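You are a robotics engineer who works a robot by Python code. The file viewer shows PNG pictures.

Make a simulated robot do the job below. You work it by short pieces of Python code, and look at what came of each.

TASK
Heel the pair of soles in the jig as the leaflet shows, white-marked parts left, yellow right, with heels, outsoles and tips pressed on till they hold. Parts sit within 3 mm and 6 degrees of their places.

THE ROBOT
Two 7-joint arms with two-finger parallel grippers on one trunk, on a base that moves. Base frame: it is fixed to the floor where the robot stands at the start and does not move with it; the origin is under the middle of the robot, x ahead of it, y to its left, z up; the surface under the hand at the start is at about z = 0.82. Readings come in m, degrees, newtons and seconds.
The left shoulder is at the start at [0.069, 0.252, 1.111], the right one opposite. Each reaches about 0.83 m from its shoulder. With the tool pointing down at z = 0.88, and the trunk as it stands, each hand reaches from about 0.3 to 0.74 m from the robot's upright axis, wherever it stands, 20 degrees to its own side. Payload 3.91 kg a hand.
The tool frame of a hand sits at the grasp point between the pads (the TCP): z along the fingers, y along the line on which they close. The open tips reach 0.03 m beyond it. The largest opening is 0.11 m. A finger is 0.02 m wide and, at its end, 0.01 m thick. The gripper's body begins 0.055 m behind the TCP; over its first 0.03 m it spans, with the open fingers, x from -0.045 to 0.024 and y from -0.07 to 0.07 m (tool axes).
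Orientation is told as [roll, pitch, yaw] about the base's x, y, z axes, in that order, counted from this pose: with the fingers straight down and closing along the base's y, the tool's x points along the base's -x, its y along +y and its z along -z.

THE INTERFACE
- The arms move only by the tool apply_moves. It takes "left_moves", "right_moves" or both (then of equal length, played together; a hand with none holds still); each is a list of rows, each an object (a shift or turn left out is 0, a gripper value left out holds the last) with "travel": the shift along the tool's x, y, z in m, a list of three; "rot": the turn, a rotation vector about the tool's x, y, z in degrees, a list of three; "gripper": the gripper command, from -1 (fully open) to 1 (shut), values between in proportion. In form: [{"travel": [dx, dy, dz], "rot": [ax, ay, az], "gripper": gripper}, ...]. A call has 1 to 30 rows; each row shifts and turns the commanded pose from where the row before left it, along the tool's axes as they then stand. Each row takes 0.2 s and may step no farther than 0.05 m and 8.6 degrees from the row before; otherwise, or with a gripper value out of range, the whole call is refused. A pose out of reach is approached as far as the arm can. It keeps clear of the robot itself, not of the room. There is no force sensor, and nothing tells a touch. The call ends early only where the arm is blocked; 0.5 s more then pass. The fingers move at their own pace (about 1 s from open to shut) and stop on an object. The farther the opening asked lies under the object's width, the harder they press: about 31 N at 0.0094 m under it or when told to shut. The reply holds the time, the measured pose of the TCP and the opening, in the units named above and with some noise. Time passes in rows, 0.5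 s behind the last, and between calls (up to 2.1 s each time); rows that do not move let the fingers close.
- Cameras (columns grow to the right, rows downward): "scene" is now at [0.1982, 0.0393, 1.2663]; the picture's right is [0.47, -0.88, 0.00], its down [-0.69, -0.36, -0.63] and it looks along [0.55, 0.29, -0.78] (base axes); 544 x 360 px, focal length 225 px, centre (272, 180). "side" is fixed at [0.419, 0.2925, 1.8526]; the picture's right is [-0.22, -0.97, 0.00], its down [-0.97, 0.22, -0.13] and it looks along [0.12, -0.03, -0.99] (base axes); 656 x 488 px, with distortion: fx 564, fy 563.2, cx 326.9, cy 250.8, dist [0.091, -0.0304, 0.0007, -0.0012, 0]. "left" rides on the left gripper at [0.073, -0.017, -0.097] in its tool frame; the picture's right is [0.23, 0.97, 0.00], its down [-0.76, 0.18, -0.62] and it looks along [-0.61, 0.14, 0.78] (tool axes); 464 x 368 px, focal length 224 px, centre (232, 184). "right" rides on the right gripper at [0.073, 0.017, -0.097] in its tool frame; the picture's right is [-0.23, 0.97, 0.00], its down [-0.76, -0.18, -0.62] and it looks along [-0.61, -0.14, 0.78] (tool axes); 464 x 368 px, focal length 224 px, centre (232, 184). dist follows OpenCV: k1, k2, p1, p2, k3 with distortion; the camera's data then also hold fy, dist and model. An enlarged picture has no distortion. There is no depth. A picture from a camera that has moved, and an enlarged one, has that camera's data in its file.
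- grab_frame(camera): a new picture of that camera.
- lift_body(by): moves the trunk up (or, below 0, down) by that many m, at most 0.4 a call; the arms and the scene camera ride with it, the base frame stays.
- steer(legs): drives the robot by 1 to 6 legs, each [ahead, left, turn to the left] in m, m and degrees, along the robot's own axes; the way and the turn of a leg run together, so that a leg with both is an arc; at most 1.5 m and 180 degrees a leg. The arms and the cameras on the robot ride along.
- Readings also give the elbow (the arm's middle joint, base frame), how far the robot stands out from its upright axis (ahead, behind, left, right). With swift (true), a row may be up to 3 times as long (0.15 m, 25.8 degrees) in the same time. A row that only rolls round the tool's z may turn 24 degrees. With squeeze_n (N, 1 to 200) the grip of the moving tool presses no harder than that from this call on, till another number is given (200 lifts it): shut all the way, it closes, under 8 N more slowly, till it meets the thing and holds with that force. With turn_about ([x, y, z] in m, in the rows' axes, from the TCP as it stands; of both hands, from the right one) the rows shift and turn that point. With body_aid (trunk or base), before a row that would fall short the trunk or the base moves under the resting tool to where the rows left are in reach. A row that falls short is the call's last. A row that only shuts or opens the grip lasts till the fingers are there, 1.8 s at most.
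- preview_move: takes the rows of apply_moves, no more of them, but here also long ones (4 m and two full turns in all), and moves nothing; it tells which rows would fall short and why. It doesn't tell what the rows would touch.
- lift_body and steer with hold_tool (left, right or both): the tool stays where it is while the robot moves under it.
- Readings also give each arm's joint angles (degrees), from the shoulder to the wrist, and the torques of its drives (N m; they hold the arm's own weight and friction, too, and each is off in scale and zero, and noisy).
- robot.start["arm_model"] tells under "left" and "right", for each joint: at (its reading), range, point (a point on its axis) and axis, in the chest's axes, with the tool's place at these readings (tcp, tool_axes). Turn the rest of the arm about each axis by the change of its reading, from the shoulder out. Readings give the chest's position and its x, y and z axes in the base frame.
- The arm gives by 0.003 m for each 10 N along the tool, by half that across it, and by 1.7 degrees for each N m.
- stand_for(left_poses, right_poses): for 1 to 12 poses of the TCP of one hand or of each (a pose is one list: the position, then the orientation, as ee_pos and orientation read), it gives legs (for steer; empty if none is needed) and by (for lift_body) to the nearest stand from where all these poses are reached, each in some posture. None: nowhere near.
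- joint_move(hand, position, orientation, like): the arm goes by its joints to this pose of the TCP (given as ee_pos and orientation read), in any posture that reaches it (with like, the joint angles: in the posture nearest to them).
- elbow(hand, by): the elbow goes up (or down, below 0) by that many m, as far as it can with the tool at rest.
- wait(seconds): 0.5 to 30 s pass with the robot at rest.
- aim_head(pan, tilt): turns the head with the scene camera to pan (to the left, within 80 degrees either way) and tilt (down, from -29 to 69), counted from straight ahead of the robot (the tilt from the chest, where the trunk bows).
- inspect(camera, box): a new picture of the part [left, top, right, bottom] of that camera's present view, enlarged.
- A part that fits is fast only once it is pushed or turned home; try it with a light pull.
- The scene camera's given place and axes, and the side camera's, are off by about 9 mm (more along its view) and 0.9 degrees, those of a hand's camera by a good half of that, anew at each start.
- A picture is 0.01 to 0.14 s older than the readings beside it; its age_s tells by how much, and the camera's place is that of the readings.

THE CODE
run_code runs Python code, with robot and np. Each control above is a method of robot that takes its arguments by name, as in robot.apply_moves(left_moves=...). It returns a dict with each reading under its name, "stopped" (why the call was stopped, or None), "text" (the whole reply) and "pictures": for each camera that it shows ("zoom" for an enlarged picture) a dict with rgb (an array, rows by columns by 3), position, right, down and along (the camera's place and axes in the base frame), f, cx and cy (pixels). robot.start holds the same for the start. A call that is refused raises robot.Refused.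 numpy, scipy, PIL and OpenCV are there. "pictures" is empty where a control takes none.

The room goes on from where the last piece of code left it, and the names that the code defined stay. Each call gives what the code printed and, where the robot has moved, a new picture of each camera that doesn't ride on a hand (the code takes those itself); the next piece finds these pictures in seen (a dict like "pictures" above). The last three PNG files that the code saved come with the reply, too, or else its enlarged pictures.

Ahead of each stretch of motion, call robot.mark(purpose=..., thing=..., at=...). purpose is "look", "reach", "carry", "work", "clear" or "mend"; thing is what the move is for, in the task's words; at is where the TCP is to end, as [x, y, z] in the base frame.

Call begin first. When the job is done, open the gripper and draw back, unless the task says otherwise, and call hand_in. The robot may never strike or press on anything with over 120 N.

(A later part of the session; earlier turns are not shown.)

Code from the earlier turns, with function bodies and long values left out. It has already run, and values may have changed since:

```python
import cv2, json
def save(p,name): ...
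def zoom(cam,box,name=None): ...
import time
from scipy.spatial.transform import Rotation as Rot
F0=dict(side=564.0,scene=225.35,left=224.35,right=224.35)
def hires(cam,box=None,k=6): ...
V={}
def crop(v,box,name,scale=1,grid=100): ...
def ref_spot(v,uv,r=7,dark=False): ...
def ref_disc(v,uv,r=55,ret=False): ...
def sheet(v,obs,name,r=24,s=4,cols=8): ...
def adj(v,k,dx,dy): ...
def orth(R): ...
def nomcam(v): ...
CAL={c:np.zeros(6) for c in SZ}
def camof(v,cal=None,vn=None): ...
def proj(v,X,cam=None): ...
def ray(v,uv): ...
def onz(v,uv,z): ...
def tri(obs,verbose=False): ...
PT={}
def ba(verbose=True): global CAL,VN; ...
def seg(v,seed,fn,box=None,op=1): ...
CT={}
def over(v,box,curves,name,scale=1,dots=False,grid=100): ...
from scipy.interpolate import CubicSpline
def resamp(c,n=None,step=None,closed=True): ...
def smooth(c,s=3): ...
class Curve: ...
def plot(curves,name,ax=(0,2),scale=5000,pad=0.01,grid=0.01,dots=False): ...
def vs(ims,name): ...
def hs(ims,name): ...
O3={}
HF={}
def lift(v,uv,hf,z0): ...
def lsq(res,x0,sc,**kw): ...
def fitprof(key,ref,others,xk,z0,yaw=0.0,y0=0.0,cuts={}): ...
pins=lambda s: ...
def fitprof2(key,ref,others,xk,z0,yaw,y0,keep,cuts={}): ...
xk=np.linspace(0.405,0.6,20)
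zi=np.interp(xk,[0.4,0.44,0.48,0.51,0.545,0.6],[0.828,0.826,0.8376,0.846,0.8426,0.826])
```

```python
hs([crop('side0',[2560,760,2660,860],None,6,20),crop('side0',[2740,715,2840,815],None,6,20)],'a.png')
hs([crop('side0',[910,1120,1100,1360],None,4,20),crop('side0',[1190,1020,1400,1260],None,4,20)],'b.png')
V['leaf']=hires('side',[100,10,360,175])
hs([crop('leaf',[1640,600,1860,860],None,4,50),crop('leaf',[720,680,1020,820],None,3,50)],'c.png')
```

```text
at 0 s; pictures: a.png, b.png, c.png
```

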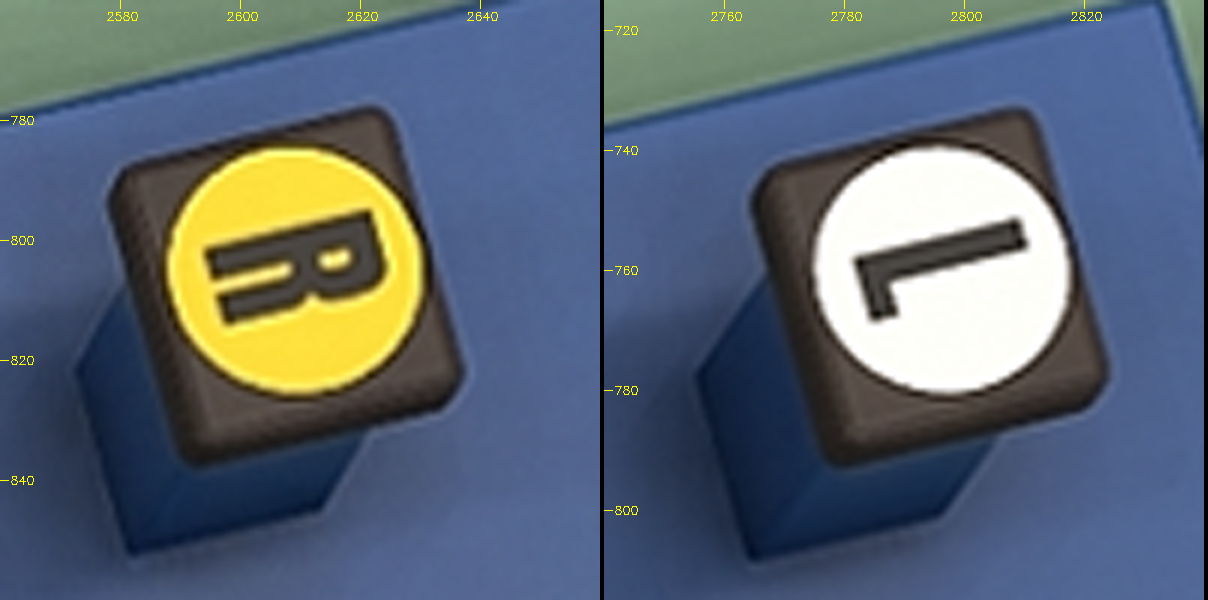

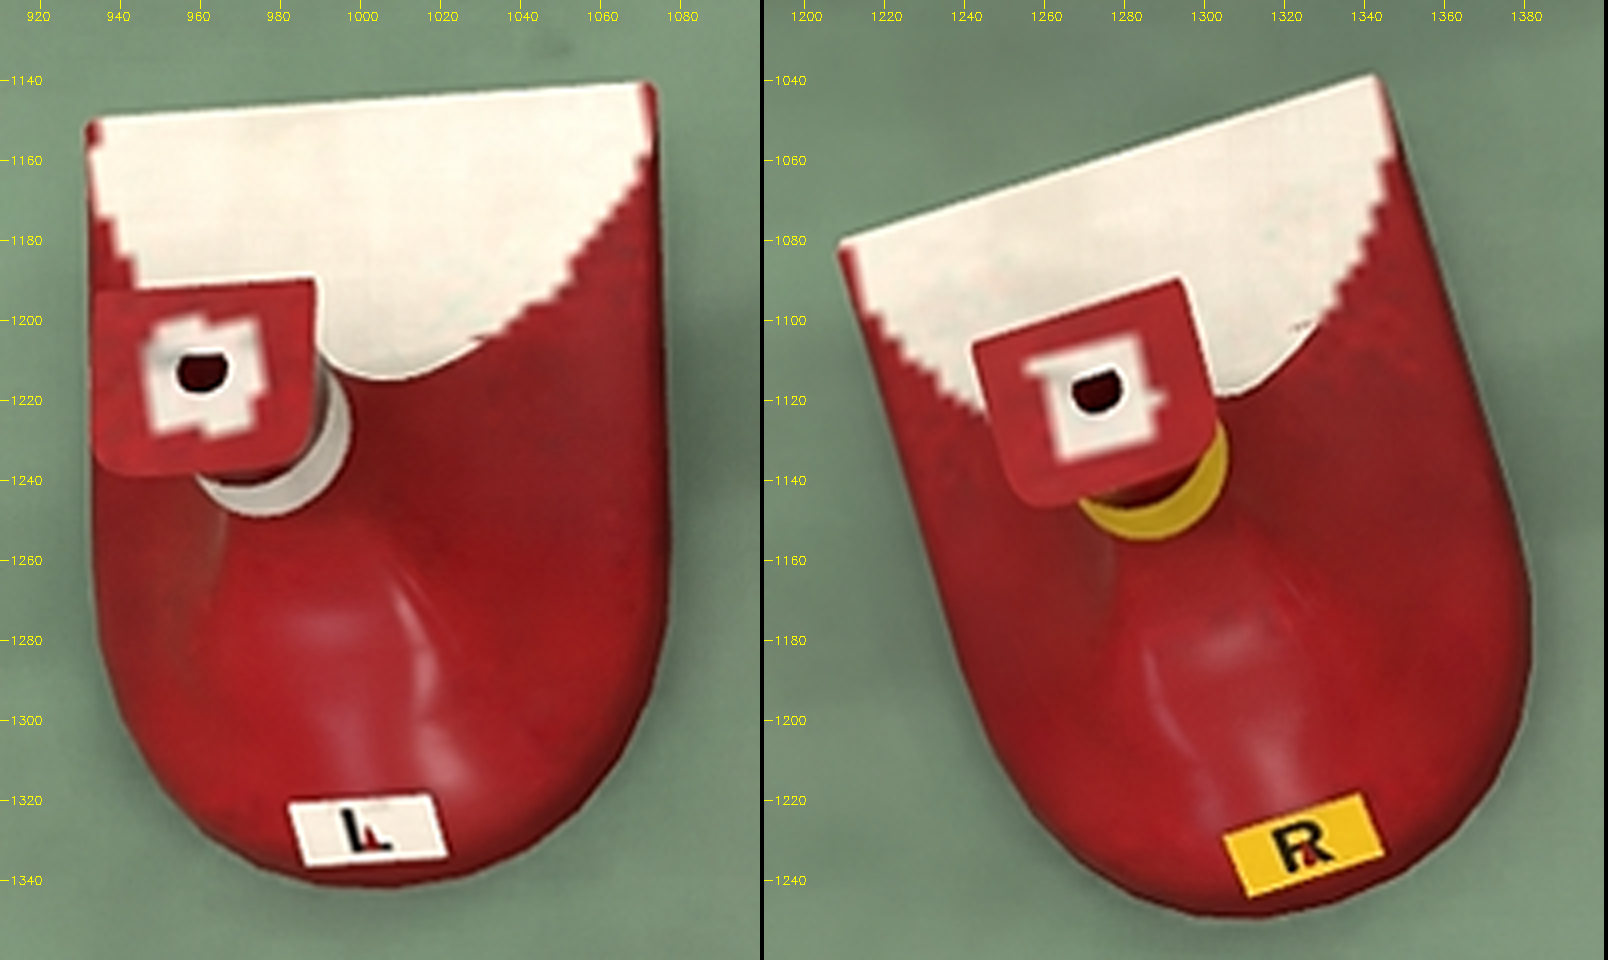

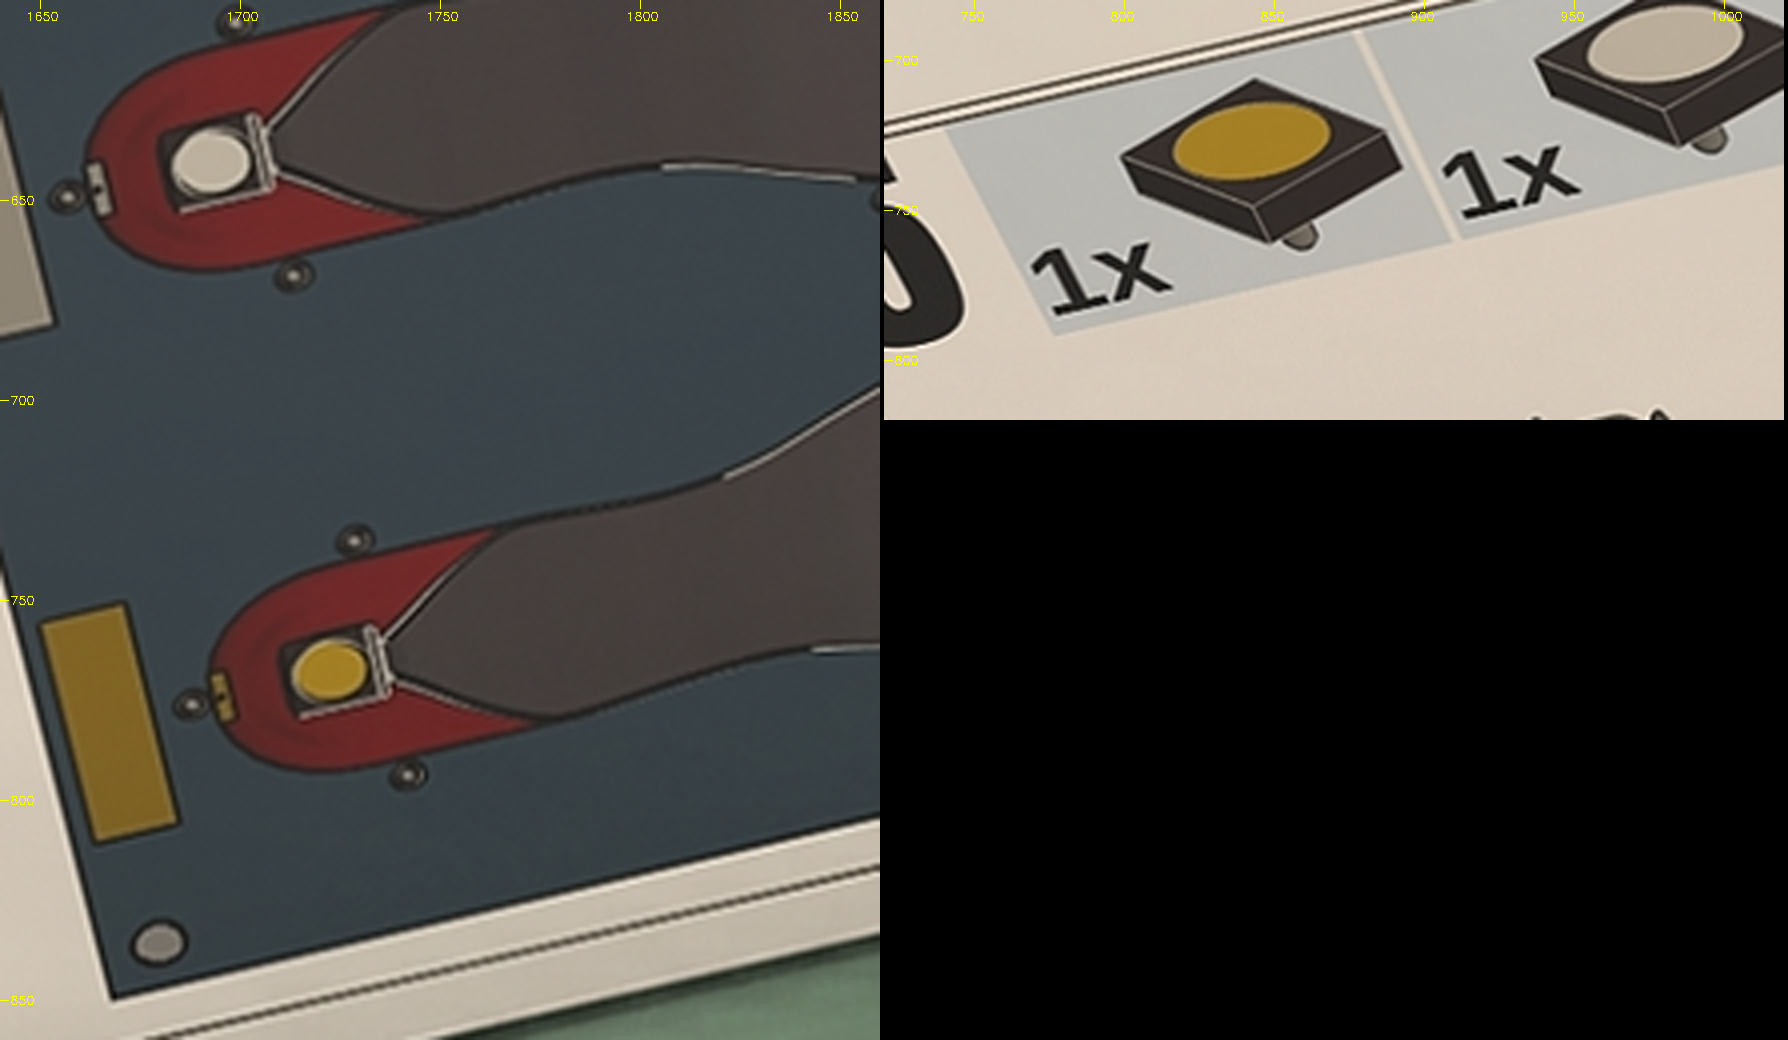

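```python
LP=[[0.472,0.432,0.853,0,0,-2.6],[0.487,0.292,0.89,0,-12,-2.6],[0.470,0.536,0.853,0,0,4],[0.489,0.183,0.89,0,-12,4],[0.688,0.536,0.885,0,0,-9],[0.696,0.44,0.885,0,0,4],[0.688,0.536,0.95,0,0,-9],[0.425,0.29,0.915,0,-11,1],[0.425,0.18,0.915,0,-11,1],[0.425,0.18,0.98,0,-11,1]]
RP=[[0.455,0.043,0.85,0,-20,3],[0.48,0.183,0.895,0,-32,3],[0.456,-0.06,0.85,0,-20,-3],[0.478,0.292,0.895,0,-32,-3],[0.704,0.022,0.88,0,0,1],[0.704,-0.038,0.88,0,0,1],[0.704,0.022,0.94,0,0,1],[0.428,0.29,0.93,0,0,1],[0.428,0.18,0.93,0,0,1],[0.58,0.29,0.93,0,0,1]]
def sf(**k):
    r=robot.stand_for(**k); print(r['text']); return r
sf(left_poses=LP,right_poses=RP); sf(left_poses=LP); sf(right_poses=RP)
for p in LP: print(p,end=' '); sf(left_poses=[p])
for p in RP: print(p,end=' '); sf(right_poses=[p])
```

```text
legs: [[0.15, 0.225, 0.0]]
by: 0.1
legs: [[0.075, 0.3, 0.0], [0.0, 0.0, -15.0]]
by: 0.0
legs: [[0.075, 0.075, 0.0], [0.0, 0.0, 30.0]]
by: 0.1
[0.472, 0.432, 0.853, 0, 0, -2.6] legs: []
by: 0.0
[0.487, 0.292, 0.89, 0, -12, -2.6] legs: []
by: 0.0
[0.47, 0.536, 0.853, 0, 0, 4] legs: []
by: 0.0
[0.489, 0.183, 0.89, 0, -12, 4] legs: []
by: 0.0
[0.688, 0.536, 0.885, 0, 0, -9] legs: [[0.15, 0.075, 0.0]]
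by: 0.0
[0.696, 0.44, 0.885, 0, 0, 4] legs: [[0.15, 0.0, 0.0]]
by: 0.0
[0.688, 0.536, 0.95, 0, 0, -9] legs: [[0.15, 0.075, 0.0]]
by: 0.0
[0.425, 0.29, 0.915, 0, -11, 1] legs: []
by: 0.0
[0.425, 0.18, 0.915, 0, -11, 1] legs: []
by: 0.0
[0.425, 0.18, 0.98, 0, -11, 1] legs: []
by: 0.0
[0.455, 0.043, 0.85, 0, -20, 3] legs: []
by: 0.0
[0.48, 0.183, 0.895, 0, -32, 3] legs: [[0.075, 0.0, 0.0]]
by: 0.0
[0.456, -0.06, 0.85, 0, -20, -3] legs: []
by: 0.0
[0.478, 0.292, 0.895, 0, -32, -3] legs: [[0.0, 0.15, 0.0]]
by: 0.0
[0.704, 0.022, 0.88, 0, 0, 1] legs: [[0.15, 0.15, 0.0]]
by: 0.0
[0.704, -0.038, 0.88, 0, 0, 1] legs: [[0.15, 0.075, 0.0]]
by: 0.0
[0.704, 0.022, 0.94, 0, 0, 1] legs: [[0.15, 0.15, 0.0]]
by: 0.0
[0.428, 0.29, 0.93, 0, 0, 1] legs: [[0.075, 0.15, 0.0]]
by: 0.0
[0.428, 0.18, 0.93, 0, 0, 1] legs: [[0.0, 0.075, 0.0]]
by: 0.0
[0.58, 0.29, 0.93, 0, 0, 1] legs: [[0.225, 0.15, 0.0]]
by: 0.0
at 0 s; pictures: scene, side
```

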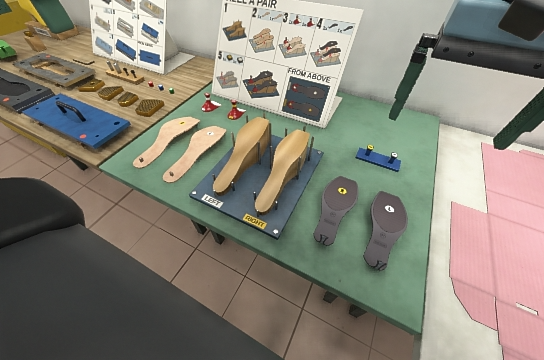

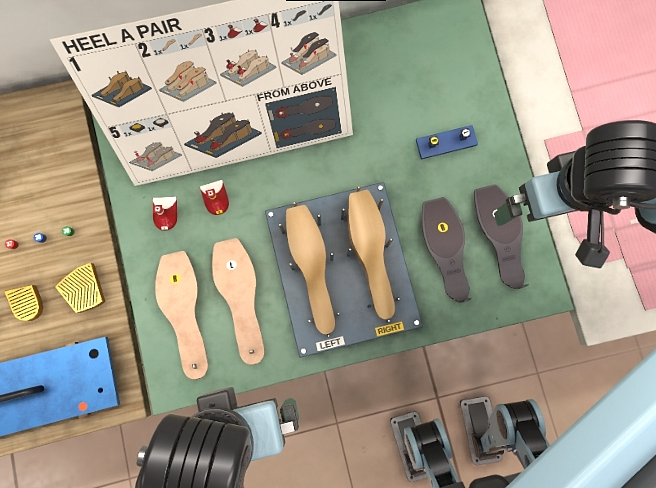

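```python
R0t=np.diag([-1.,1,-1])
def Rof(o): return Rot.from_euler('xyz',o,degrees=True).as_matrix()@R0t
def oof(R): return Rot.from_matrix(R@R0t).as_euler('xyz',degrees=True)
def TT(R,p):
    T=np.eye(4);T[:3,:3]=R;T[:3,3]=p;return T
def Tp(p): return TT(Rof(p[3:6]),p[:3])
def pT(T): return np.r_[T[:3,3],oof(T[:3,:3])]
inv=np.linalg.inv
def app(T,X): return np.asarray(X)@T[:3,:3].T+T[:3,3]
AM=robot.start['arm_model']
def fk(h,q,allp=False):
    m=AM[h]; T=np.eye(4); pts=[];axs=[]
    for i in range(7):
        a=np.array(m['axis'][i]);a=a/np.linalg.norm(a);p=np.array(m['point'][i])
        pts.append(app(T,p));axs.append(T[:3,:3]@a)
        R=Rot.from_rotvec(a*np.radians(q[i]-m['at'][i])).as_matrix(); T=T@TT(R,p-R@p)
    E=T@TT(orth(np.array(m['tool_axes']).T),m['tcp'])
    return (E,np.array(pts),np.array(axs)) if allp else E
def chestT(r): return TT(orth(np.array(r['chest axes']).T),r['chest position'])
st=robot.start
for h in('left','right'): print(pT(chestT(st)@fk(h,st[h+'_joint angles'])),st[h+'_ee_pos'],app(chestT(st),fk(h,st[h+'_joint angles'],True)[1]))
def ik(h,Tc,q0,n=80):
    lo,hi=np.array(AM[h]['range']).T; q=np.array(q0,float); mid=(lo+hi)/2; half=(hi-lo)/2
    for it in range(n):
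        E,p,a=fk(h,q,True)
        e=np.r_[Tc[:3,3]-E[:3,3],0.3*Rot.from_matrix(Tc[:3,:3]@E[:3,:3].T).as_rotvec()]
        J=np.vstack([np.cross(a,E[:3,3]-p).T,0.3*a.T]); Jp=J.T@inv(J@J.T+1e-4*np.eye(6))
        u=(q-mid)/half; g=-u**7*(0.3 if it<n-8 else 0)
        dq=Jp@e+(np.eye(7)-Jp@J)@g; dq*=min(1,0.25/np.abs(dq).max())
        q=np.clip(q+np.degrees(dq),lo,hi)
    return q,np.linalg.norm(e),np.minimum(q-lo,hi-q)
def evalstand(dx,dy,dth,dz=0,verbose=False,sets=None):
    B=TT(Rot.from_euler('z',dth,degrees=True).as_matrix(),[dx,dy,dz])@chestT(st); out=[]
    for h,PP in (sets or (('left',LP),('right',RP))):
        q=st[h+'_joint angles']; o=[]
        for p in PP:
            q,e,m=ik(h,inv(B)@Tp(p),q,50)
            o.append(m.min() if e<0.001 else -e*1000)
            if verbose: print(h,p,np.round(q),round(e*1000,1))
        out.append(np.round(o).astype(int).tolist())
    return out
for a in [(0,0,0),(0.15,0.225,0),(0.15,0.225,0,0.1),(0.12,0.2,0),(0.15,0.15,0),(0.1,0.2,0),(0.1,0.25,0)]: print(a,evalstand(*a))
```

```text
[ 0.335   0.4097  1.2022 -0.0574 -0.1047  0.0599] [0.3351, 0.4107, 1.2013] [[0.0693 0.1815 1.1113]
 [0.0693 0.2515 1.1113]
 [0.0557 0.3303 1.1711]
 [0.0513 0.5101 1.3222]
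 [0.1457 0.4922 1.3588]
 [0.3347 0.4099 1.3922]
 [0.3348 0.4098 1.3372]]
[ 0.5105 -0.0449  1.102  -0.0809 -0.0273  0.0397] [0.51, -0.045, 1.1006] [[ 0.0693 -0.1825  1.1113]
 [ 0.0693 -0.2525  1.1113]
 [ 0.1644 -0.2771  1.1292]
 [ 0.3917 -0.3069  1.1807]
 [ 0.4485 -0.2303  1.2191]
 [ 0.5103 -0.0447  1.292 ]
 [ 0.5104 -0.0447  1.237 ]]
(0, 0, 0) [[29, 21, 37, 7, -90, -136, -98, 13, 10, 12], [29, 6, 27, -197, -48, -28, -46, -195, 5, -319]]
(0.15, 0.225, 0) [[2, -67, 2, -227, 14, 4, 15, -109, -249, -225], [-90, 2, -111, 13, 33, 32, 28, 22, 8, 26]]
(0.15, 0.225, 0, 0.1) [[8, -88, 10, -254, 9, 0, 13, -115, -276, -259], [1, 9, -6, 12, 40, 37, 35, 21, 10, 25]]
(0.12, 0.2, 0) [[7, -27, 9, -185, 13, 4, 14, -47, -200, -183], [-32, 9, -63, 12, 33, 32, 28, 20, 16, 21]]
(0.15, 0.15, 0) [[1, -2, 7, -121, 20, 11, 21, -85, -148, -130], [-30, 14, -100, 3, 33, 32, 29, 10, 19, 13]]
(0.1, 0.2, 0) [[11, -26, 13, -183, 10, 1, 11, -39, -192, -177], [-4, 12, -31, 14, 32, 32, 28, 20, 19, 20]]
(0.1, 0.25, 0) [[9, -92, 11, -253, 6, -35, 7, -108, -260, -242], [-26, 5, -22, 21, 32, 28, 27, 28, 12, 29]]
at 0 s; pictures: none, as the robot has not moved
```

```python
def rod(a,t):
    K=np.array([[0,-a[2],a[1]],[a[2],0,-a[0]],[-a[1],a[0],0]]); return np.eye(3)+np.sin(t)*K+(1-np.cos(t))*K@K
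AMp={h:dict(a=np.array([np.array(a)/np.linalg.norm(a) for a in AM[h]['axis']]),p=np.array(AM[h]['point']),at=np.array(AM[h]['at']),E=TT(orth(np.array(AM[h]['tool_axes']).T),AM[h]['tcp'])) for h in AM}
def fk(h,q,allp=False):
    m=AMp[h]; R=np.eye(3);t=np.zeros(3); pts=np.zeros((7,3));axs=np.zeros((7,3)); d=np.radians(q-m['at'])
    for i in range(7):
        pts[i]=R@m['p'][i]+t;axs[i]=R@m['a'][i]; R=R@rod(m['a'][i],d[i]); t=pts[i]-R@m['p'][i]
    E=TT(R,t)@m['E']
    return (E,pts,axs) if allp else E
def rv(R):
    return cv2.Rodrigues(R)[0].ravel()
def ik0(h,Tc,q,n=30):
    q=np.array(q,float)
    for it in range(n):
        E,p,a=fk(h,q,True); e=np.r_[Tc[:3,3]-E[:3,3],0.3*rv(Tc[:3,:3]@E[:3,:3].T)]
        J=np.vstack([np.cross(a,E[:3,3]-p).T,0.3*a.T])
        if np.linalg.norm(e)<2e-4: break
        dq=J.T@np.linalg.solve(J@J.T+1e-4*np.eye(6),e); dq*=min(1,0.3/np.abs(dq).max()); q=q+np.degrees(dq)
    return q,np.linalg.norm(e),J
def swivel(h,Tc,q,n=25,step=7):
    lo,hi=np.array(AM[h]['range']).T
    q,e,J=ik0(h,Tc,q,60)
    if e>1e-3: return -e*1000-100,q,[]
    allq=[q]
    for sg in(1,-1):
        qq=q.copy();JJ=J;prev=None
        for i in range(n):
            nv=np.linalg.svd(JJ)[2][-1]
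            if prev is None: nv=nv*sg
            elif nv@prev<0: nv=-nv
            prev=nv; qq,e,JJ=ik0(h,Tc,qq+nv*step*1.5,6)
            if e>1e-3: break
            allq.append(qq)
    m=[np.minimum(a-lo,hi-a).min() for a in allq]; i=int(np.argmax(m))
    return m[i],allq[i],allq
def evalstand(dx,dy,dth,dz=0,verbose=False,sets=None):
    B=TT(Rot.from_euler('z',dth,degrees=True).as_matrix(),[dx,dy,dz])@chestT(st); out=[]
    for h,PP in (sets or (('left',LP),('right',RP))):
        o=[]
        for p in PP:
            m,q,_=swivel(h,inv(B)@Tp(p),st[h+'_joint angles']); o.append(m)
            if verbose: print(h,p,np.round(q),round(m,1))
        out.append(np.round(o).astype(int).tolist())
    return out
t=time.time()
print(evalstand(0,0,0,verbose=True))
for a in [(0.15,0.225,0),(0.15,0.225,0,0.1),(0.12,0.2,0),(0.15,0.15,0),(0.1,0.2,0),(0.1,0.15,0),(0.12,0.1,0),(0.08,0.15,0)]: print(a,evalstand(*a))
print(time.time()-t)
```

```text
left [0.472, 0.432, 0.853, 0, 0, -2.6] [-31. 114.  39. 103.  97. -65.  28.] 32.7
left [0.487, 0.292, 0.89, 0, -12, -2.6] [-40. 122.  57. 118.  83. -65.  57.] 25.0
left [0.47, 0.536, 0.853, 0, 0, 4] [-27. 109.  34.  90. 101. -67.  15.] 38.3
left [0.489, 0.183, 0.89, 0, -12, 4] [-54. 137.  75. 116.  78. -76.  79.] 10.2
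left [0.688, 0.536, 0.885, 0, 0, -9] [-66. 156.  40.  -1. 145. -86. -35.] -140.6
left [0.696, 0.44, 0.885, 0, 0, 4] [-63. 162.  38.   4. 143. -85. -12.] -115.7
left [0.688, 0.536, 0.95, 0, 0, -9] [-48. 148.  34.  25. 142. -80. -27.] -139.6
left [0.425, 0.29, 0.915, 0, -11, 1] [-49. 113.  75. 131.  80. -79.  65.] 13.2
left [0.425, 0.18, 0.915, 0, -11, 1] [-47. 134.  72. 130.  82. -77.  85.] 13.4
left [0.425, 0.18, 0.98, 0, -11, 1] [-47. 132.  86. 129.  90. -87.  82.] 14.7
right [0.455, 0.043, 0.85, 0, -20, 3] [ 116.    7. -101.  104. -116.   82.  -82.] 29.9
right [0.48, 0.183, 0.895, 0, -32, 3] [ 107.  -16.  -88.   79. -134.   93.  -90.] 6.8
right [0.456, -0.06, 0.85, 0, -20, -3] [ 131.   19. -118.  117. -112.   68.  -73.] 26.9
right [0.478, 0.292, 0.895, 0, -32, -3] [ 108.  -45.  -89.   31. -133.   83.  -98.] -22.4
right [0.704, 0.022, 0.88, 0, 0, 1] [ 114.  -17.  -83.   14. -100.   86. -150.] -150.6
right [0.704, -0.038, 0.88, 0, 0, 1] [ 114.  -10.  -83.   17.  -99.   87. -153.] -129.5
right [0.704, 0.022, 0.94, 0, 0, 1] [ 120.  -17.  -82.   14.  -98.   91. -150.] -149.0
right [0.428, 0.29, 0.93, 0, 0, 1] [ 120.  -57.  -83.   -0.  -97.   90. -125.] -107.7
right [0.428, 0.18, 0.93, 0, 0, 1] [122. -17. -91.  69. -87.  89. -95.] 5.6
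right [0.58, 0.29, 0.93, 0, 0, 1] [ 118.  -38.  -84.   17.  -99.   89. -125.] -199.0
[[33, 25, 38, 10, -141, -116, -140, 13, 13, 15], [30, 7, 27, -22, -151, -129, -149, -108, 6, -199]]
(0.15, 0.225, 0) [[2, -8, 2, -29, 16, 7, 18, -14, -34, -33], [-10, 2, -12, 15, 37, 37, 34, 22, 8, 26]]
(0.15, 0.225, 0, 0.1) [[8, -9, 10, -27, 12, 3, 16, -13, -31, -33], [1, 9, -1, 15, 41, 38, 39, 23, 10, 26]]
(0.12, 0.2, 0) [[7, -2, 9, -23, 15, 6, 17, -6, -27, -26], [-4, 9, -7, 15, 37, 36, 34, 20, 16, 21]]
(0.15, 0.15, 0) [[1, 0, 7, -15, 22, 14, 24, -10, -21, -20], [-4, 14, -11, 5, 37, 37, 35, 10, 19, 13]]
(0.1, 0.2, 0) [[11, -1, 13, -22, 12, 4, 14, -4, -25, -25], [-1, 12, -4, 16, 37, 33, 34, 21, 19, 21]]
(0.1, 0.15, 0) [[11, 8, 16, -13, 16, 8, 18, -2, -16, -16], [4, 20, -3, 9, 37, 37, 34, 12, 26, 11]]
(0.12, 0.1, 0) [[9, 2, 18, -4, 21, 14, 23, -9, -8, -7], [7, 17, -3, 0, 37, 37, 35, 3, 22, 2]]
(0.08, 0.15, 0) [[15, 8, 20, -13, 13, 6, 14, 2, -15, -15], [7, 23, 1, 10, 37, 34, 34, 13, 29, 10]]
14.885833740234375
at 0 s; pictures: none, as the robot has not moved
```

```python
def evq(dx,dy,dth,h,PP,dz=0):
    B=TT(Rot.from_euler('z',dth,degrees=True).as_matrix(),[dx,dy,dz])@chestT(st); o=[]
    for p in PP:
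        m,q,_=swivel(h,inv(B)@Tp(p),st[h+'_joint angles'],n=8,step=12); o.append(m)
    return o
A_=[LP[i] for i in(0,1,2,3)];B_=[LP[i] for i in(4,5,7,8)];C_=[RP[i] for i in(0,1,2,3)]+[RP[9]];D_=[RP[i] for i in(4,5,7,8)]
t=time.time();RES=[]
for dx in(0,0.04,0.08,0.12):
    for dy in(-0.05,0.0,0.05,0.1,0.15,0.2,0.25):
        for th in(-15,0,15):
            RES.append((dx,dy,th,min(evq(dx,dy,th,'left',A_)),min(evq(dx,dy,th,'left',B_)),min(evq(dx,dy,th,'right',C_)),min(evq(dx,dy,th,'right',D_))))
RES=np.array(RES);print(time.time()-t)
for nm,c in dict(A=[3],B=[4],C=[5],D=[6],AB=[3,4],CD=[5,6],BCD=[4,5,6],ALL=[3,4,5,6]).items():
    i=np.argsort(-RES[:,c].min(1))[:4]; print(nm); print(np.round(RES[i],2))
```

```text
45.29502081871033
A
[[   0.04   -0.05    0.     17.56 -127.13 -209.39 -137.55]
 [   0.     -0.05    0.     15.33 -157.58 -234.54 -170.58]
 [   0.      0.    -15.     13.37    0.97 -249.   -212.71]
 [   0.     -0.05  -15.     12.74 -126.44 -282.79 -231.7 ]]
B
[[   0.04    0.05    0.      4.02    3.79 -137.28   -5.87]
 [   0.      0.15  -15.      5.87    2.91 -158.72 -172.63]
 [   0.      0.    -15.     13.37    0.97 -249.   -212.71]
 [   0.      0.1   -15.     12.62    0.66 -186.73 -183.01]]
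C
[[  0.     0.25   0.   -30.84 -30.27  15.74   1.43]
 [  0.     0.2    0.   -22.24 -21.64  10.48   6.49]
 [  0.04   0.25   0.   -30.05 -31.01   7.9   15.89]
 [  0.04   0.2    0.   -21.47 -22.46   7.49  20.92]]
D
[[   0.      0.15   15.    -33.52 -159.02    3.24   28.13]
 [   0.      0.1    15.    -25.53 -168.25    4.83   24.14]
 [   0.04    0.1    15.    -23.13 -130.43   -2.32   23.23]
 [   0.04    0.15   15.    -31.34 -120.04   -4.1    21.67]]
AB
[[   0.04    0.05    0.      4.02    3.79 -137.28   -5.87]
 [   0.      0.15  -15.      5.87    2.91 -158.72 -172.63]
 [   0.      0.    -15.     13.37    0.97 -249.   -212.71]
 [   0.      0.1   -15.     12.62    0.66 -186.73 -183.01]]
CD
[[  0.04   0.25   0.   -30.05 -31.01   7.9   15.89]
 [  0.04   0.2    0.   -21.47 -22.46   7.49  20.92]
 [  0.     0.2    0.   -22.24 -21.64  10.48   6.49]
 [  0.12   0.25 -15.   -15.95 -22.46   5.84  13.98]]
BCD
[[  0.08   0.1    0.    -4.04  -5.2   -2.22   4.25]
 [  0.12   0.    15.    -2.18  -6.15  -4.22   2.51]
 [  0.12   0.1    0.    -4.47  -9.01  -3.43   3.19]
 [  0.08   0.2  -15.    -4.32  -9.47  -4.53   5.57]]
ALL
[[  0.08   0.1    0.    -4.04  -5.2   -2.22   4.25]
 [  0.12   0.    15.    -2.18  -6.15  -4.22   2.51]
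 [  0.12   0.1    0.    -4.47  -9.01  -3.43   3.19]
 [  0.08   0.2  -15.    -4.32  -9.47  -4.53   5.57]]
at 0 s; pictures: none, as the robot has not moved
```

```python
for qq in ([129.6,14.3,73.1,82.8,81.7,110.5,108.5],[129.6,14.3,73.1,82.8,-98,-110.5,-71]):
    print(pT(chestT(st)@fk('left',np.array(qq))))
SEED=dict(l0=('left',st['left_joint angles']),l1=('left',[129.6,14.3,73.1,82.8,81.7,110.5,108.5]),r=('right',st['right_joint angles']))
def evs(dx,dy,dth,seed,PP,dz=0,verbose=False):
    h,q0=SEED[seed]
    B=TT(Rot.from_euler('z',dth,degrees=True).as_matrix(),[dx,dy,dz])@chestT(st); o=[]
    for p in PP:
        m,q,_=swivel(h,inv(B)@Tp(p),q0,n=10,step=12); o.append(m)
        if verbose: print(seed,p,np.round(q),round(m,1))
    return np.round(o).astype(int)
for b in [(0,0,0),(0.08,0.05,0),(0.08,0.15,0),(0.05,0.2,0)]:
    print(b); evs(*b,'l1',A_+B_,verbose=True)
print(); evs(0.08,0.05,0,'l0',A_+B_,verbose=True); evs(0.05,0.2,0,'r',C_+D_,verbose=True)
```

```text
[ 0.361   0.6406  1.0739 -5.1408  1.2515 28.1051]
[ 0.3619  0.6407  1.074  -5.2126  1.0164 28.5191]
(0, 0, 0)
l1 [0.472, 0.432, 0.853, 0, 0, -2.6] [146.  -9. 137. 103.  65.  47. 105.] 10.1
l1 [0.487, 0.292, 0.89, 0, -12, -2.6] [160. -27. 150. 118.  83.  40. 104.] -3.9
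l1 [0.47, 0.536, 0.853, 0, 0, 4] [132.  -2. 118.  90.  75.  63. 103.] 20.9
l1 [0.489, 0.183, 0.89, 0, -12, 4] [ 59. -33.  11. 116. 137. 122. 156.] -10.0
l1 [0.688, 0.536, 0.885, 0, 0, -9] [114.  13.  85.  24.  99.  87. 134.] -136.5
l1 [0.696, 0.44, 0.885, 0, 0, 4] [115.  16.  82.   1.  99.  87. 167.] -113.3
l1 [0.425, 0.29, 0.915, 0, -11, 1] [171. -25. 156. 131.  83.  35. 102.] -8.8
l1 [0.425, 0.18, 0.915, 0, -11, 1] [ 55. -40.   8. 130. 125. 127. 143.] -17.1
(0.08, 0.05, 0)
l1 [0.472, 0.432, 0.853, 0, 0, -2.6] [150. -19. 138. 124.  81.  45.  89.] 4.2
l1 [0.487, 0.292, 0.89, 0, -12, -2.6] [ 54. -33.  17. 135. 134. 129. 133.] -13.9
l1 [0.47, 0.536, 0.853, 0, 0, 4] [143.  -6. 126. 113.  77.  51.  89.] 16.9
l1 [0.489, 0.183, 0.89, 0, -12, 4] [ 43. -38.  -6. 130. 131. 126. 160.] -14.6
l1 [0.688, 0.536, 0.885, 0, 0, -9] [129.  -1. 118.  58.  66.  73. 120.] 22.0
l1 [0.696, 0.44, 0.885, 0, 0, 4] [135. -11. 129.  68.  59.  66. 140.] 11.6
l1 [0.425, 0.29, 0.915, 0, -11, 1] [181. -37. 166. 147.  98.  37.  94.] -19.2
l1 [0.425, 0.18, 0.915, 0, -11, 1] [111. -93.  84. 141. 100.  81. 131.] -69.6
(0.08, 0.15, 0)
l1 [0.472, 0.432, 0.853, 0, 0, -2.6] [157. -32. 151. 129.  84.  42. 101.] -9.2
l1 [0.487, 0.292, 0.89, 0, -12, -2.6] [ 44. -35.  -5. 131. 134. 128. 153.] -13.0
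l1 [0.47, 0.536, 0.853, 0, 0, 4] [150. -18. 138. 124.  81.  45.  95.] 4.9
l1 [0.489, 0.183, 0.89, 0, -12, 4] [110. -93.  87. 120.  98.  73. 156.] -69.6
l1 [0.688, 0.536, 0.885, 0, 0, -9] [136. -13. 128.  71.  60.  65. 125.] 10.2
l1 [0.696, 0.44, 0.885, 0, 0, 4] [141. -20. 140.  73.  53.  60. 150.] 3.0
l1 [0.425, 0.29, 0.915, 0, -11, 1] [124. -91.  97. 142. 100.  82. 129.] -68.0
l1 [0.425, 0.18, 0.915, 0, -11, 1] [ 110. -104.   84.  130.   95.   76.  154.] -80.7
(0.05, 0.2, 0)
l1 [0.472, 0.432, 0.853, 0, 0, -2.6] [161. -32. 161. 123.  74.  37. 118.] -14.2
l1 [0.487, 0.292, 0.89, 0, -12, -2.6] [ 47. -30. -13. 121. 144. 130. 171.] -14.6
l1 [0.47, 0.536, 0.853, 0, 0, 4] [155. -20. 148. 121.  74.  39. 109.] -1.1
l1 [0.489, 0.183, 0.89, 0, -12, 4] [ 21. -89.  -2. 107.  95.  73. 166.] -66.4
l1 [0.688, 0.536, 0.885, 0, 0, -9] [134. -16. 129.  63.  59.  67. 135.] 7.4
l1 [0.696, 0.44, 0.885, 0, 0, 4] [ 90. -18.  32.  63. 140. 112. 165.] 2.6
l1 [0.425, 0.29, 0.915, 0, -11, 1] [111. -93.  84. 132.  98.  79. 141.] -69.9
l1 [0.425, 0.18, 0.915, 0, -11, 1] [ 111. -101.   85.  118.   93.   76.  164.] -77.9

l0 [0.472, 0.432, 0.853, 0, 0, -2.6] [-25. 106.  35. 124.  87. -69.  43.] 20.1
l0 [0.487, 0.292, 0.89, 0, -12, -2.6] [-50. 120.  70. 135.  75. -75.  75.] 8.8
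l0 [0.47, 0.536, 0.853, 0, 0, 4] [ 128.   89. -111.  113.   85.  -79.   29.] 30.8
l0 [0.489, 0.183, 0.89, 0, -12, 4] [-61. 141.  83. 130.  73. -86.  97.] 5.0
l0 [0.688, 0.536, 0.885, 0, 0, -9] [-49. 132.  57.  58. 110. -75.  -4.] 15.3
l0 [0.696, 0.44, 0.885, 0, 0, 4] [-52. 135.  67.  68. 102. -77.  24.] 11.8
l0 [0.425, 0.29, 0.915, 0, -11, 1] [ -1. 150.  18. 147.  82. -35.  95.] -3.1
l0 [0.425, 0.18, 0.915, 0, -11, 1] [-63. 141.  89. 141.  77. -93. 104.] 2.5
r [0.455, 0.043, 0.85, 0, -20, 3] [ 114.   44. -103.  136. -124.   82.  -87.] 8.3
r [0.48, 0.183, 0.895, 0, -32, 3] [ 114.   17.  -96.  125. -129.   94.  -75.] 19.5
r [0.456, -0.06, 0.85, 0, -20, -3] [ 100.   65.  -87.  138. -126.   82. -101.] 5.6
r [0.478, 0.292, 0.895, 0, -32, -3] [ 118.   -4.  -99.  105. -123.   95.  -67.] 19.0
r [0.58, 0.29, 0.93, 0, 0, 1] [ 123.   -6.  -95.   64.  -84.   87. -111.] 17.0
r [0.704, 0.022, 0.88, 0, 0, 1] [ 117.   20.  -94.   57.  -89.   85. -144.] 28.1
r [0.704, -0.038, 0.88, 0, 0, 1] [ 117.   27.  -94.   59.  -89.   85. -149.] 23.3
r [0.428, 0.29, 0.93, 0, 0, 1] [125.  -1. -94.  99. -85.  85. -81.] 22.0
r [0.428, 0.18, 0.93, 0, 0, 1] [123.  18. -93. 117. -87.  87. -82.] 27.1
at 0 s; pictures: none, as the robot has not moved
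```

```python
V['leftF']=hires('left',[100,100,420,260]); V['rightF']=hires('right',[50,100,420,260])
hs([crop('leftF',[700,670,1000,1130],None,2.5,50),crop('leftF',[1780,880,2130,1340],None,2.5,50)],'a.png')
hs([crop('rightF',[680,930,1030,1390],None,2.5,50),crop('rightF',[1930,690,2280,1150],None,2.5,50)],'b.png')
crop('leftF',[500,600,2600,1560],'c.png',0.7,200)
```

```text
at 0 s; pictures: a.png, b.png, c.png
```

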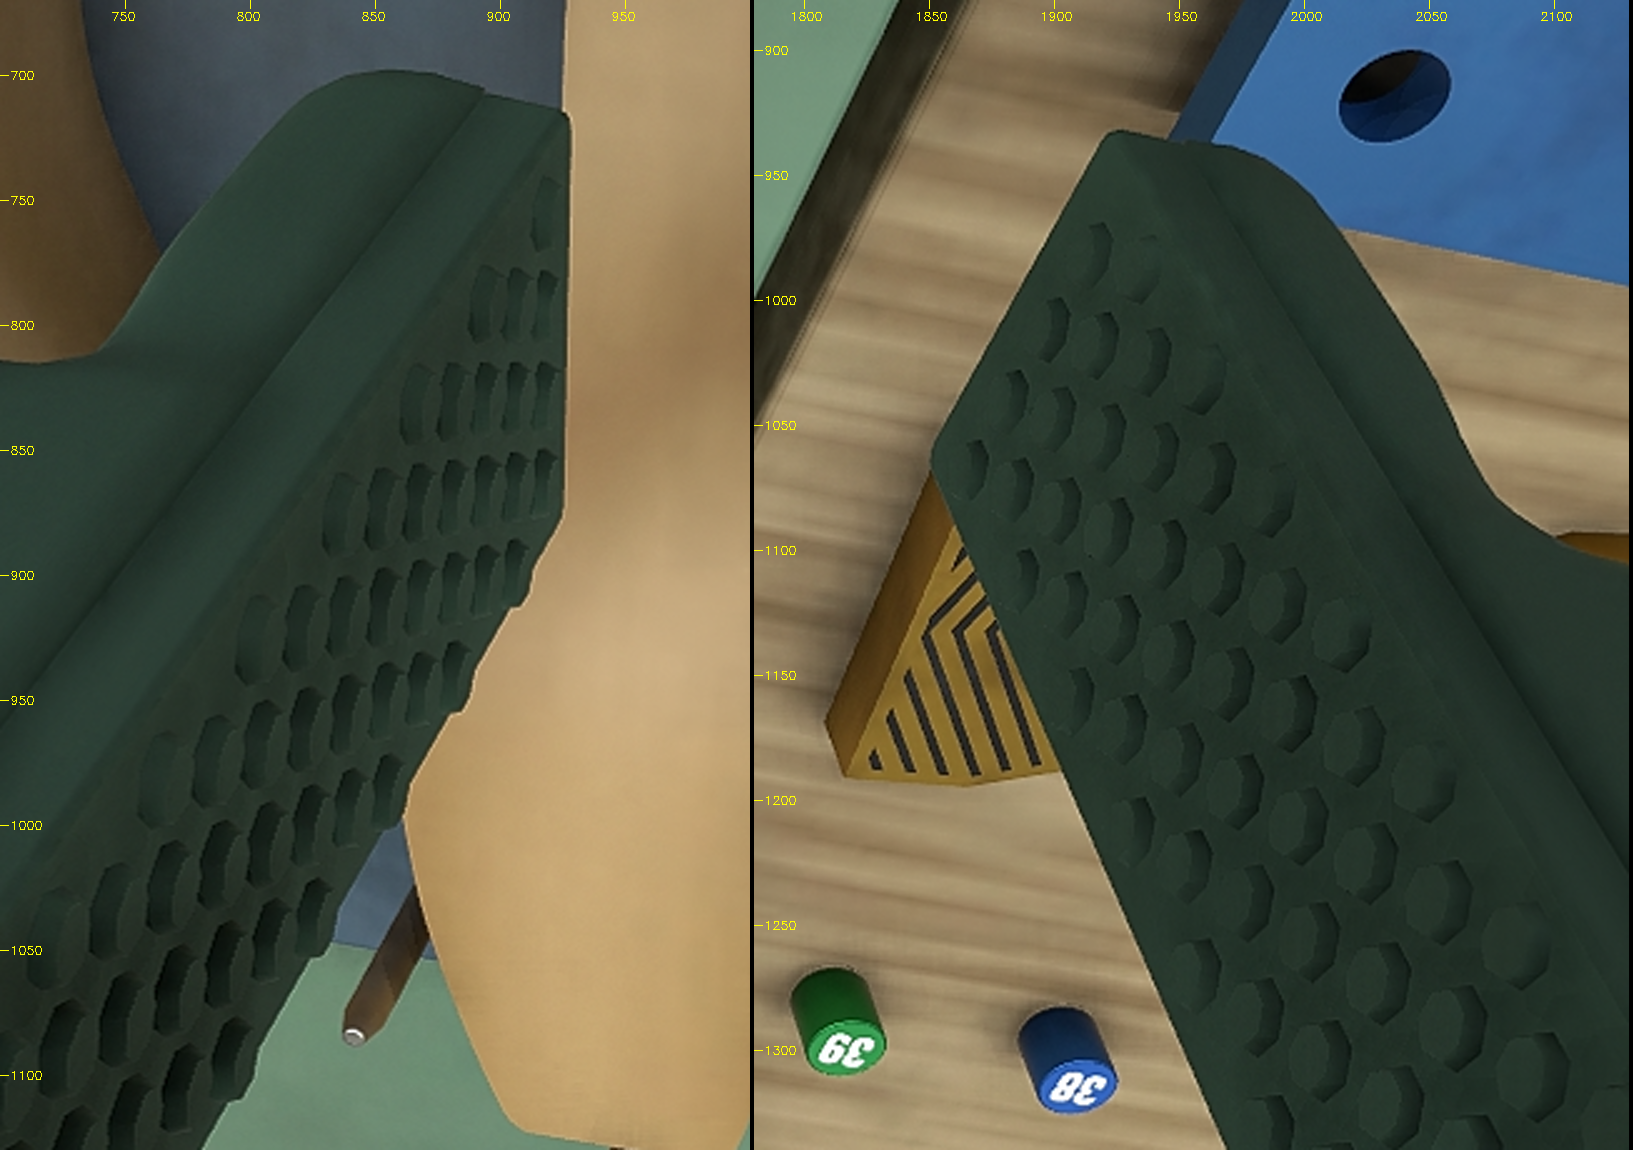

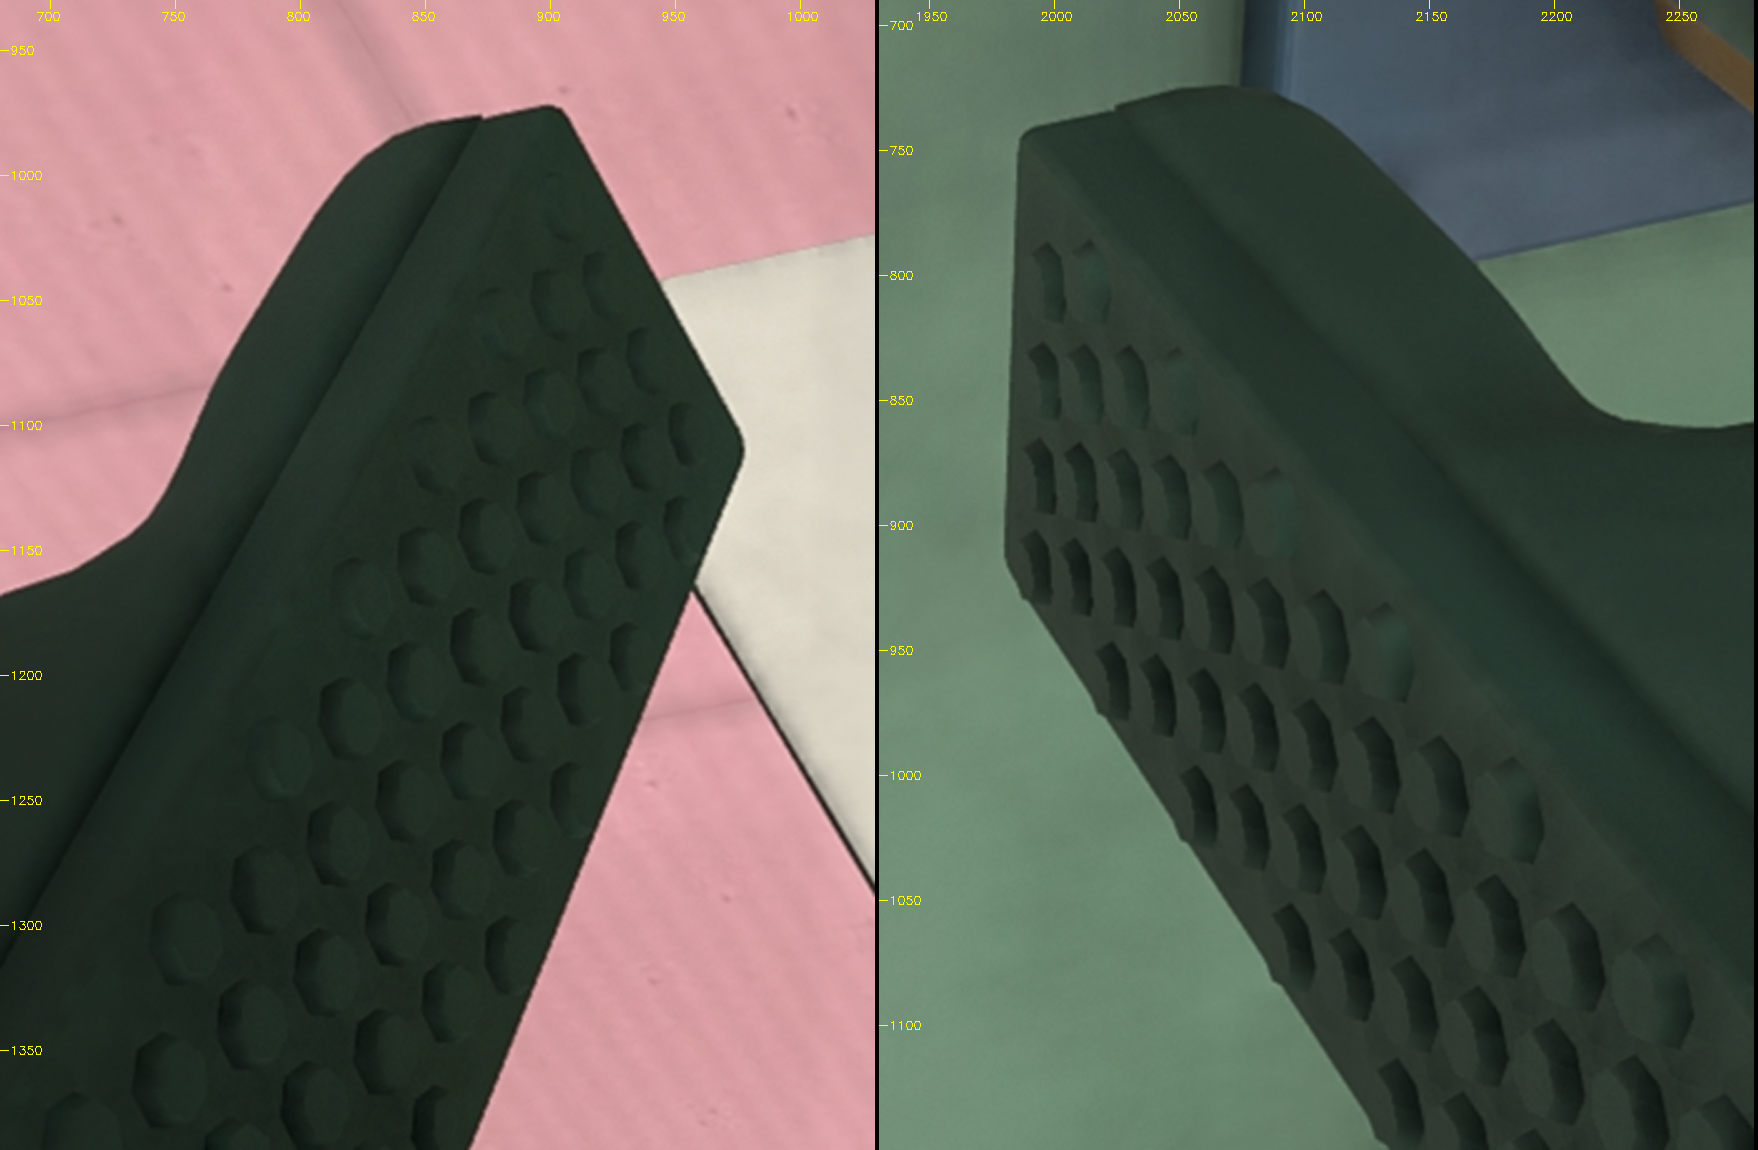

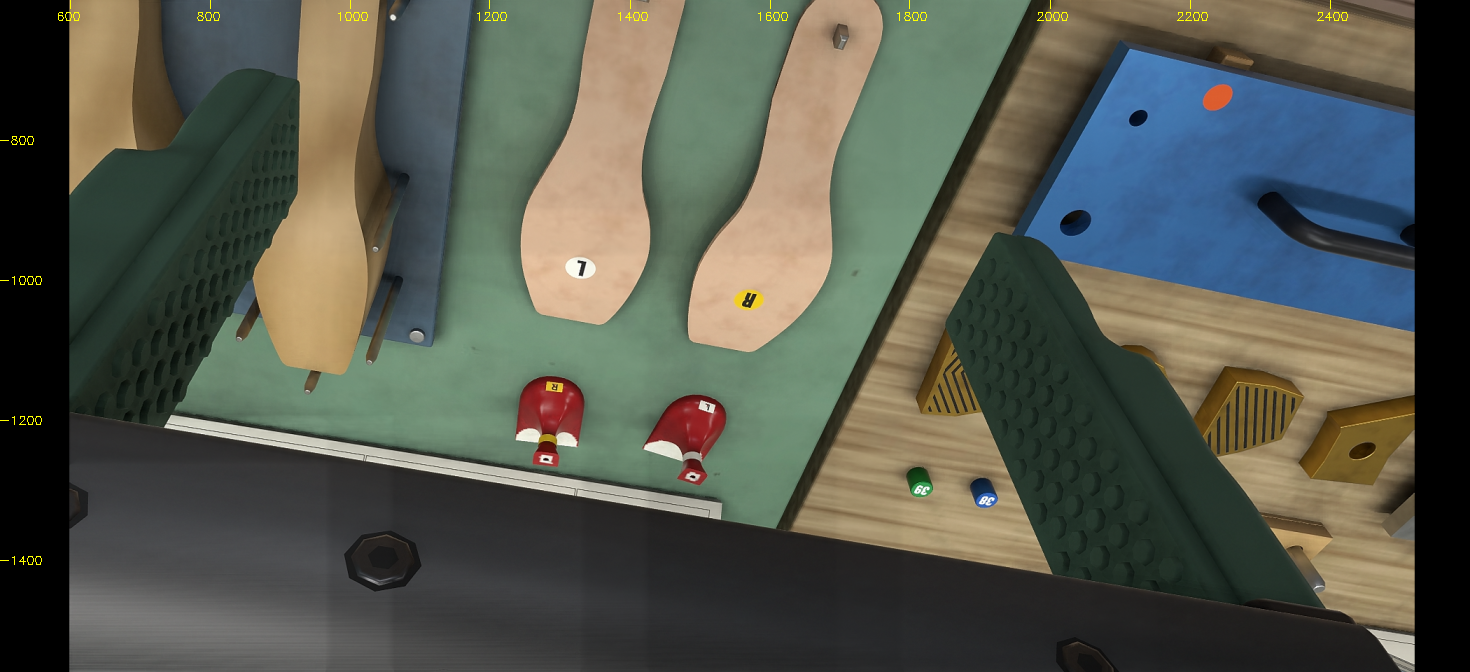

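```python
MN={'left':TT(orth(np.array([[0.2273,0.9738,0],[-0.761,0.1776,-0.624],[-0.6076,0.142,0.7815]]).T),[0.073,-0.017,-0.097]),
    'right':TT(orth(np.array([[-0.2273,0.9738,0],[-0.761,-0.1776,-0.624],[-0.6076,-0.142,0.7815]]).T),[0.073,0.017,-0.097])}
def mount(h,cal=None):
    c=(cal or CAL)[h]; return MN[h]@TT(Rot.from_rotvec(c[3:]).as_matrix(),c[:3])
def ptool(h,X,cal=None):
    Y=app(inv(mount(h,cal)),np.atleast_2d(X)); f=F0[h]*6
    return np.c_[f*Y[:,0]/Y[:,2]+1392,f*Y[:,1]/Y[:,2]+1104]
FING=[('left',0.11,[(928,715.2),(925.2,876.8),(1921.6,931.2),(1849.6,1062)]),('right',0.11,[(905.2,971.2),(978.8,1108.4),(1986,742.4),(1980,913.2)])]
def fcorn(gap,w,d): g=gap/2+d; return np.array([[w,-g,.03],[-w,-g,.03],[w,g,.03],[-w,g,.03]])
def fres(cal,w,d): return np.concatenate([(ptool(h,fcorn(gap,w,d),cal)-np.array(uv)).ravel() for h,gap,uv in FING])
print(fres(CAL,0.01,0).reshape(-1,2))
def r_(x):
    cal={'left':x[:6],'right':x[6:12]}
    return np.r_[fres(cal,x[12],x[13]),x[:3]/.004,x[6:9]/.004,(x[3:6]-CAL['left'][3:])/.004,(x[9:12]-CAL['right'][3:])/.004,x[13]/0.0005]
s=lsq(r_,np.r_[np.zeros(12),0.01,0],1e-3); print(s.x*1000,s.fun)
for v in('left0','right0'): print(pT(TT(*nomcam(v))@inv(MN[V[v]['cam']])))
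```

```text
[[-13.5349  -4.6291]
 [-13.4927   0.7461]
 [-28.1067  -6.1678]
 [-29.61    -0.8442]
 [-40.4171  11.0425]
 [-33.6877  14.5933]
 [-66.1977  17.3796]
 [-61.0778  22.4198]]
[-3.6914  2.4108 -4.3356  4.8524 -3.1745 -3.6026 -3.6367 -2.9989  6.2907  6.8477 -4.687   2.2834  9.4578  0.0561] [ 0.2327  0.4265 -0.3699 -0.4907  0.2823  0.0635 -0.2019 -0.0187 -0.4236  0.199   0.5474 -0.3477  0.0424 -0.2933 -0.1499  0.4199 -0.9228  0.6027 -1.0839
 -0.9092 -0.7497  1.5727  0.0396 -0.2311  0.4115  0.2384  0.0442  0.1907  0.1122]
[ 0.3359  0.4104  1.2015 -0.0843 -0.0447  0.0734]
[ 0.5115 -0.0465  1.1025 -0.0926  0.0433  0.074 ]
at 0 s; pictures: none, as the robot has not moved
```

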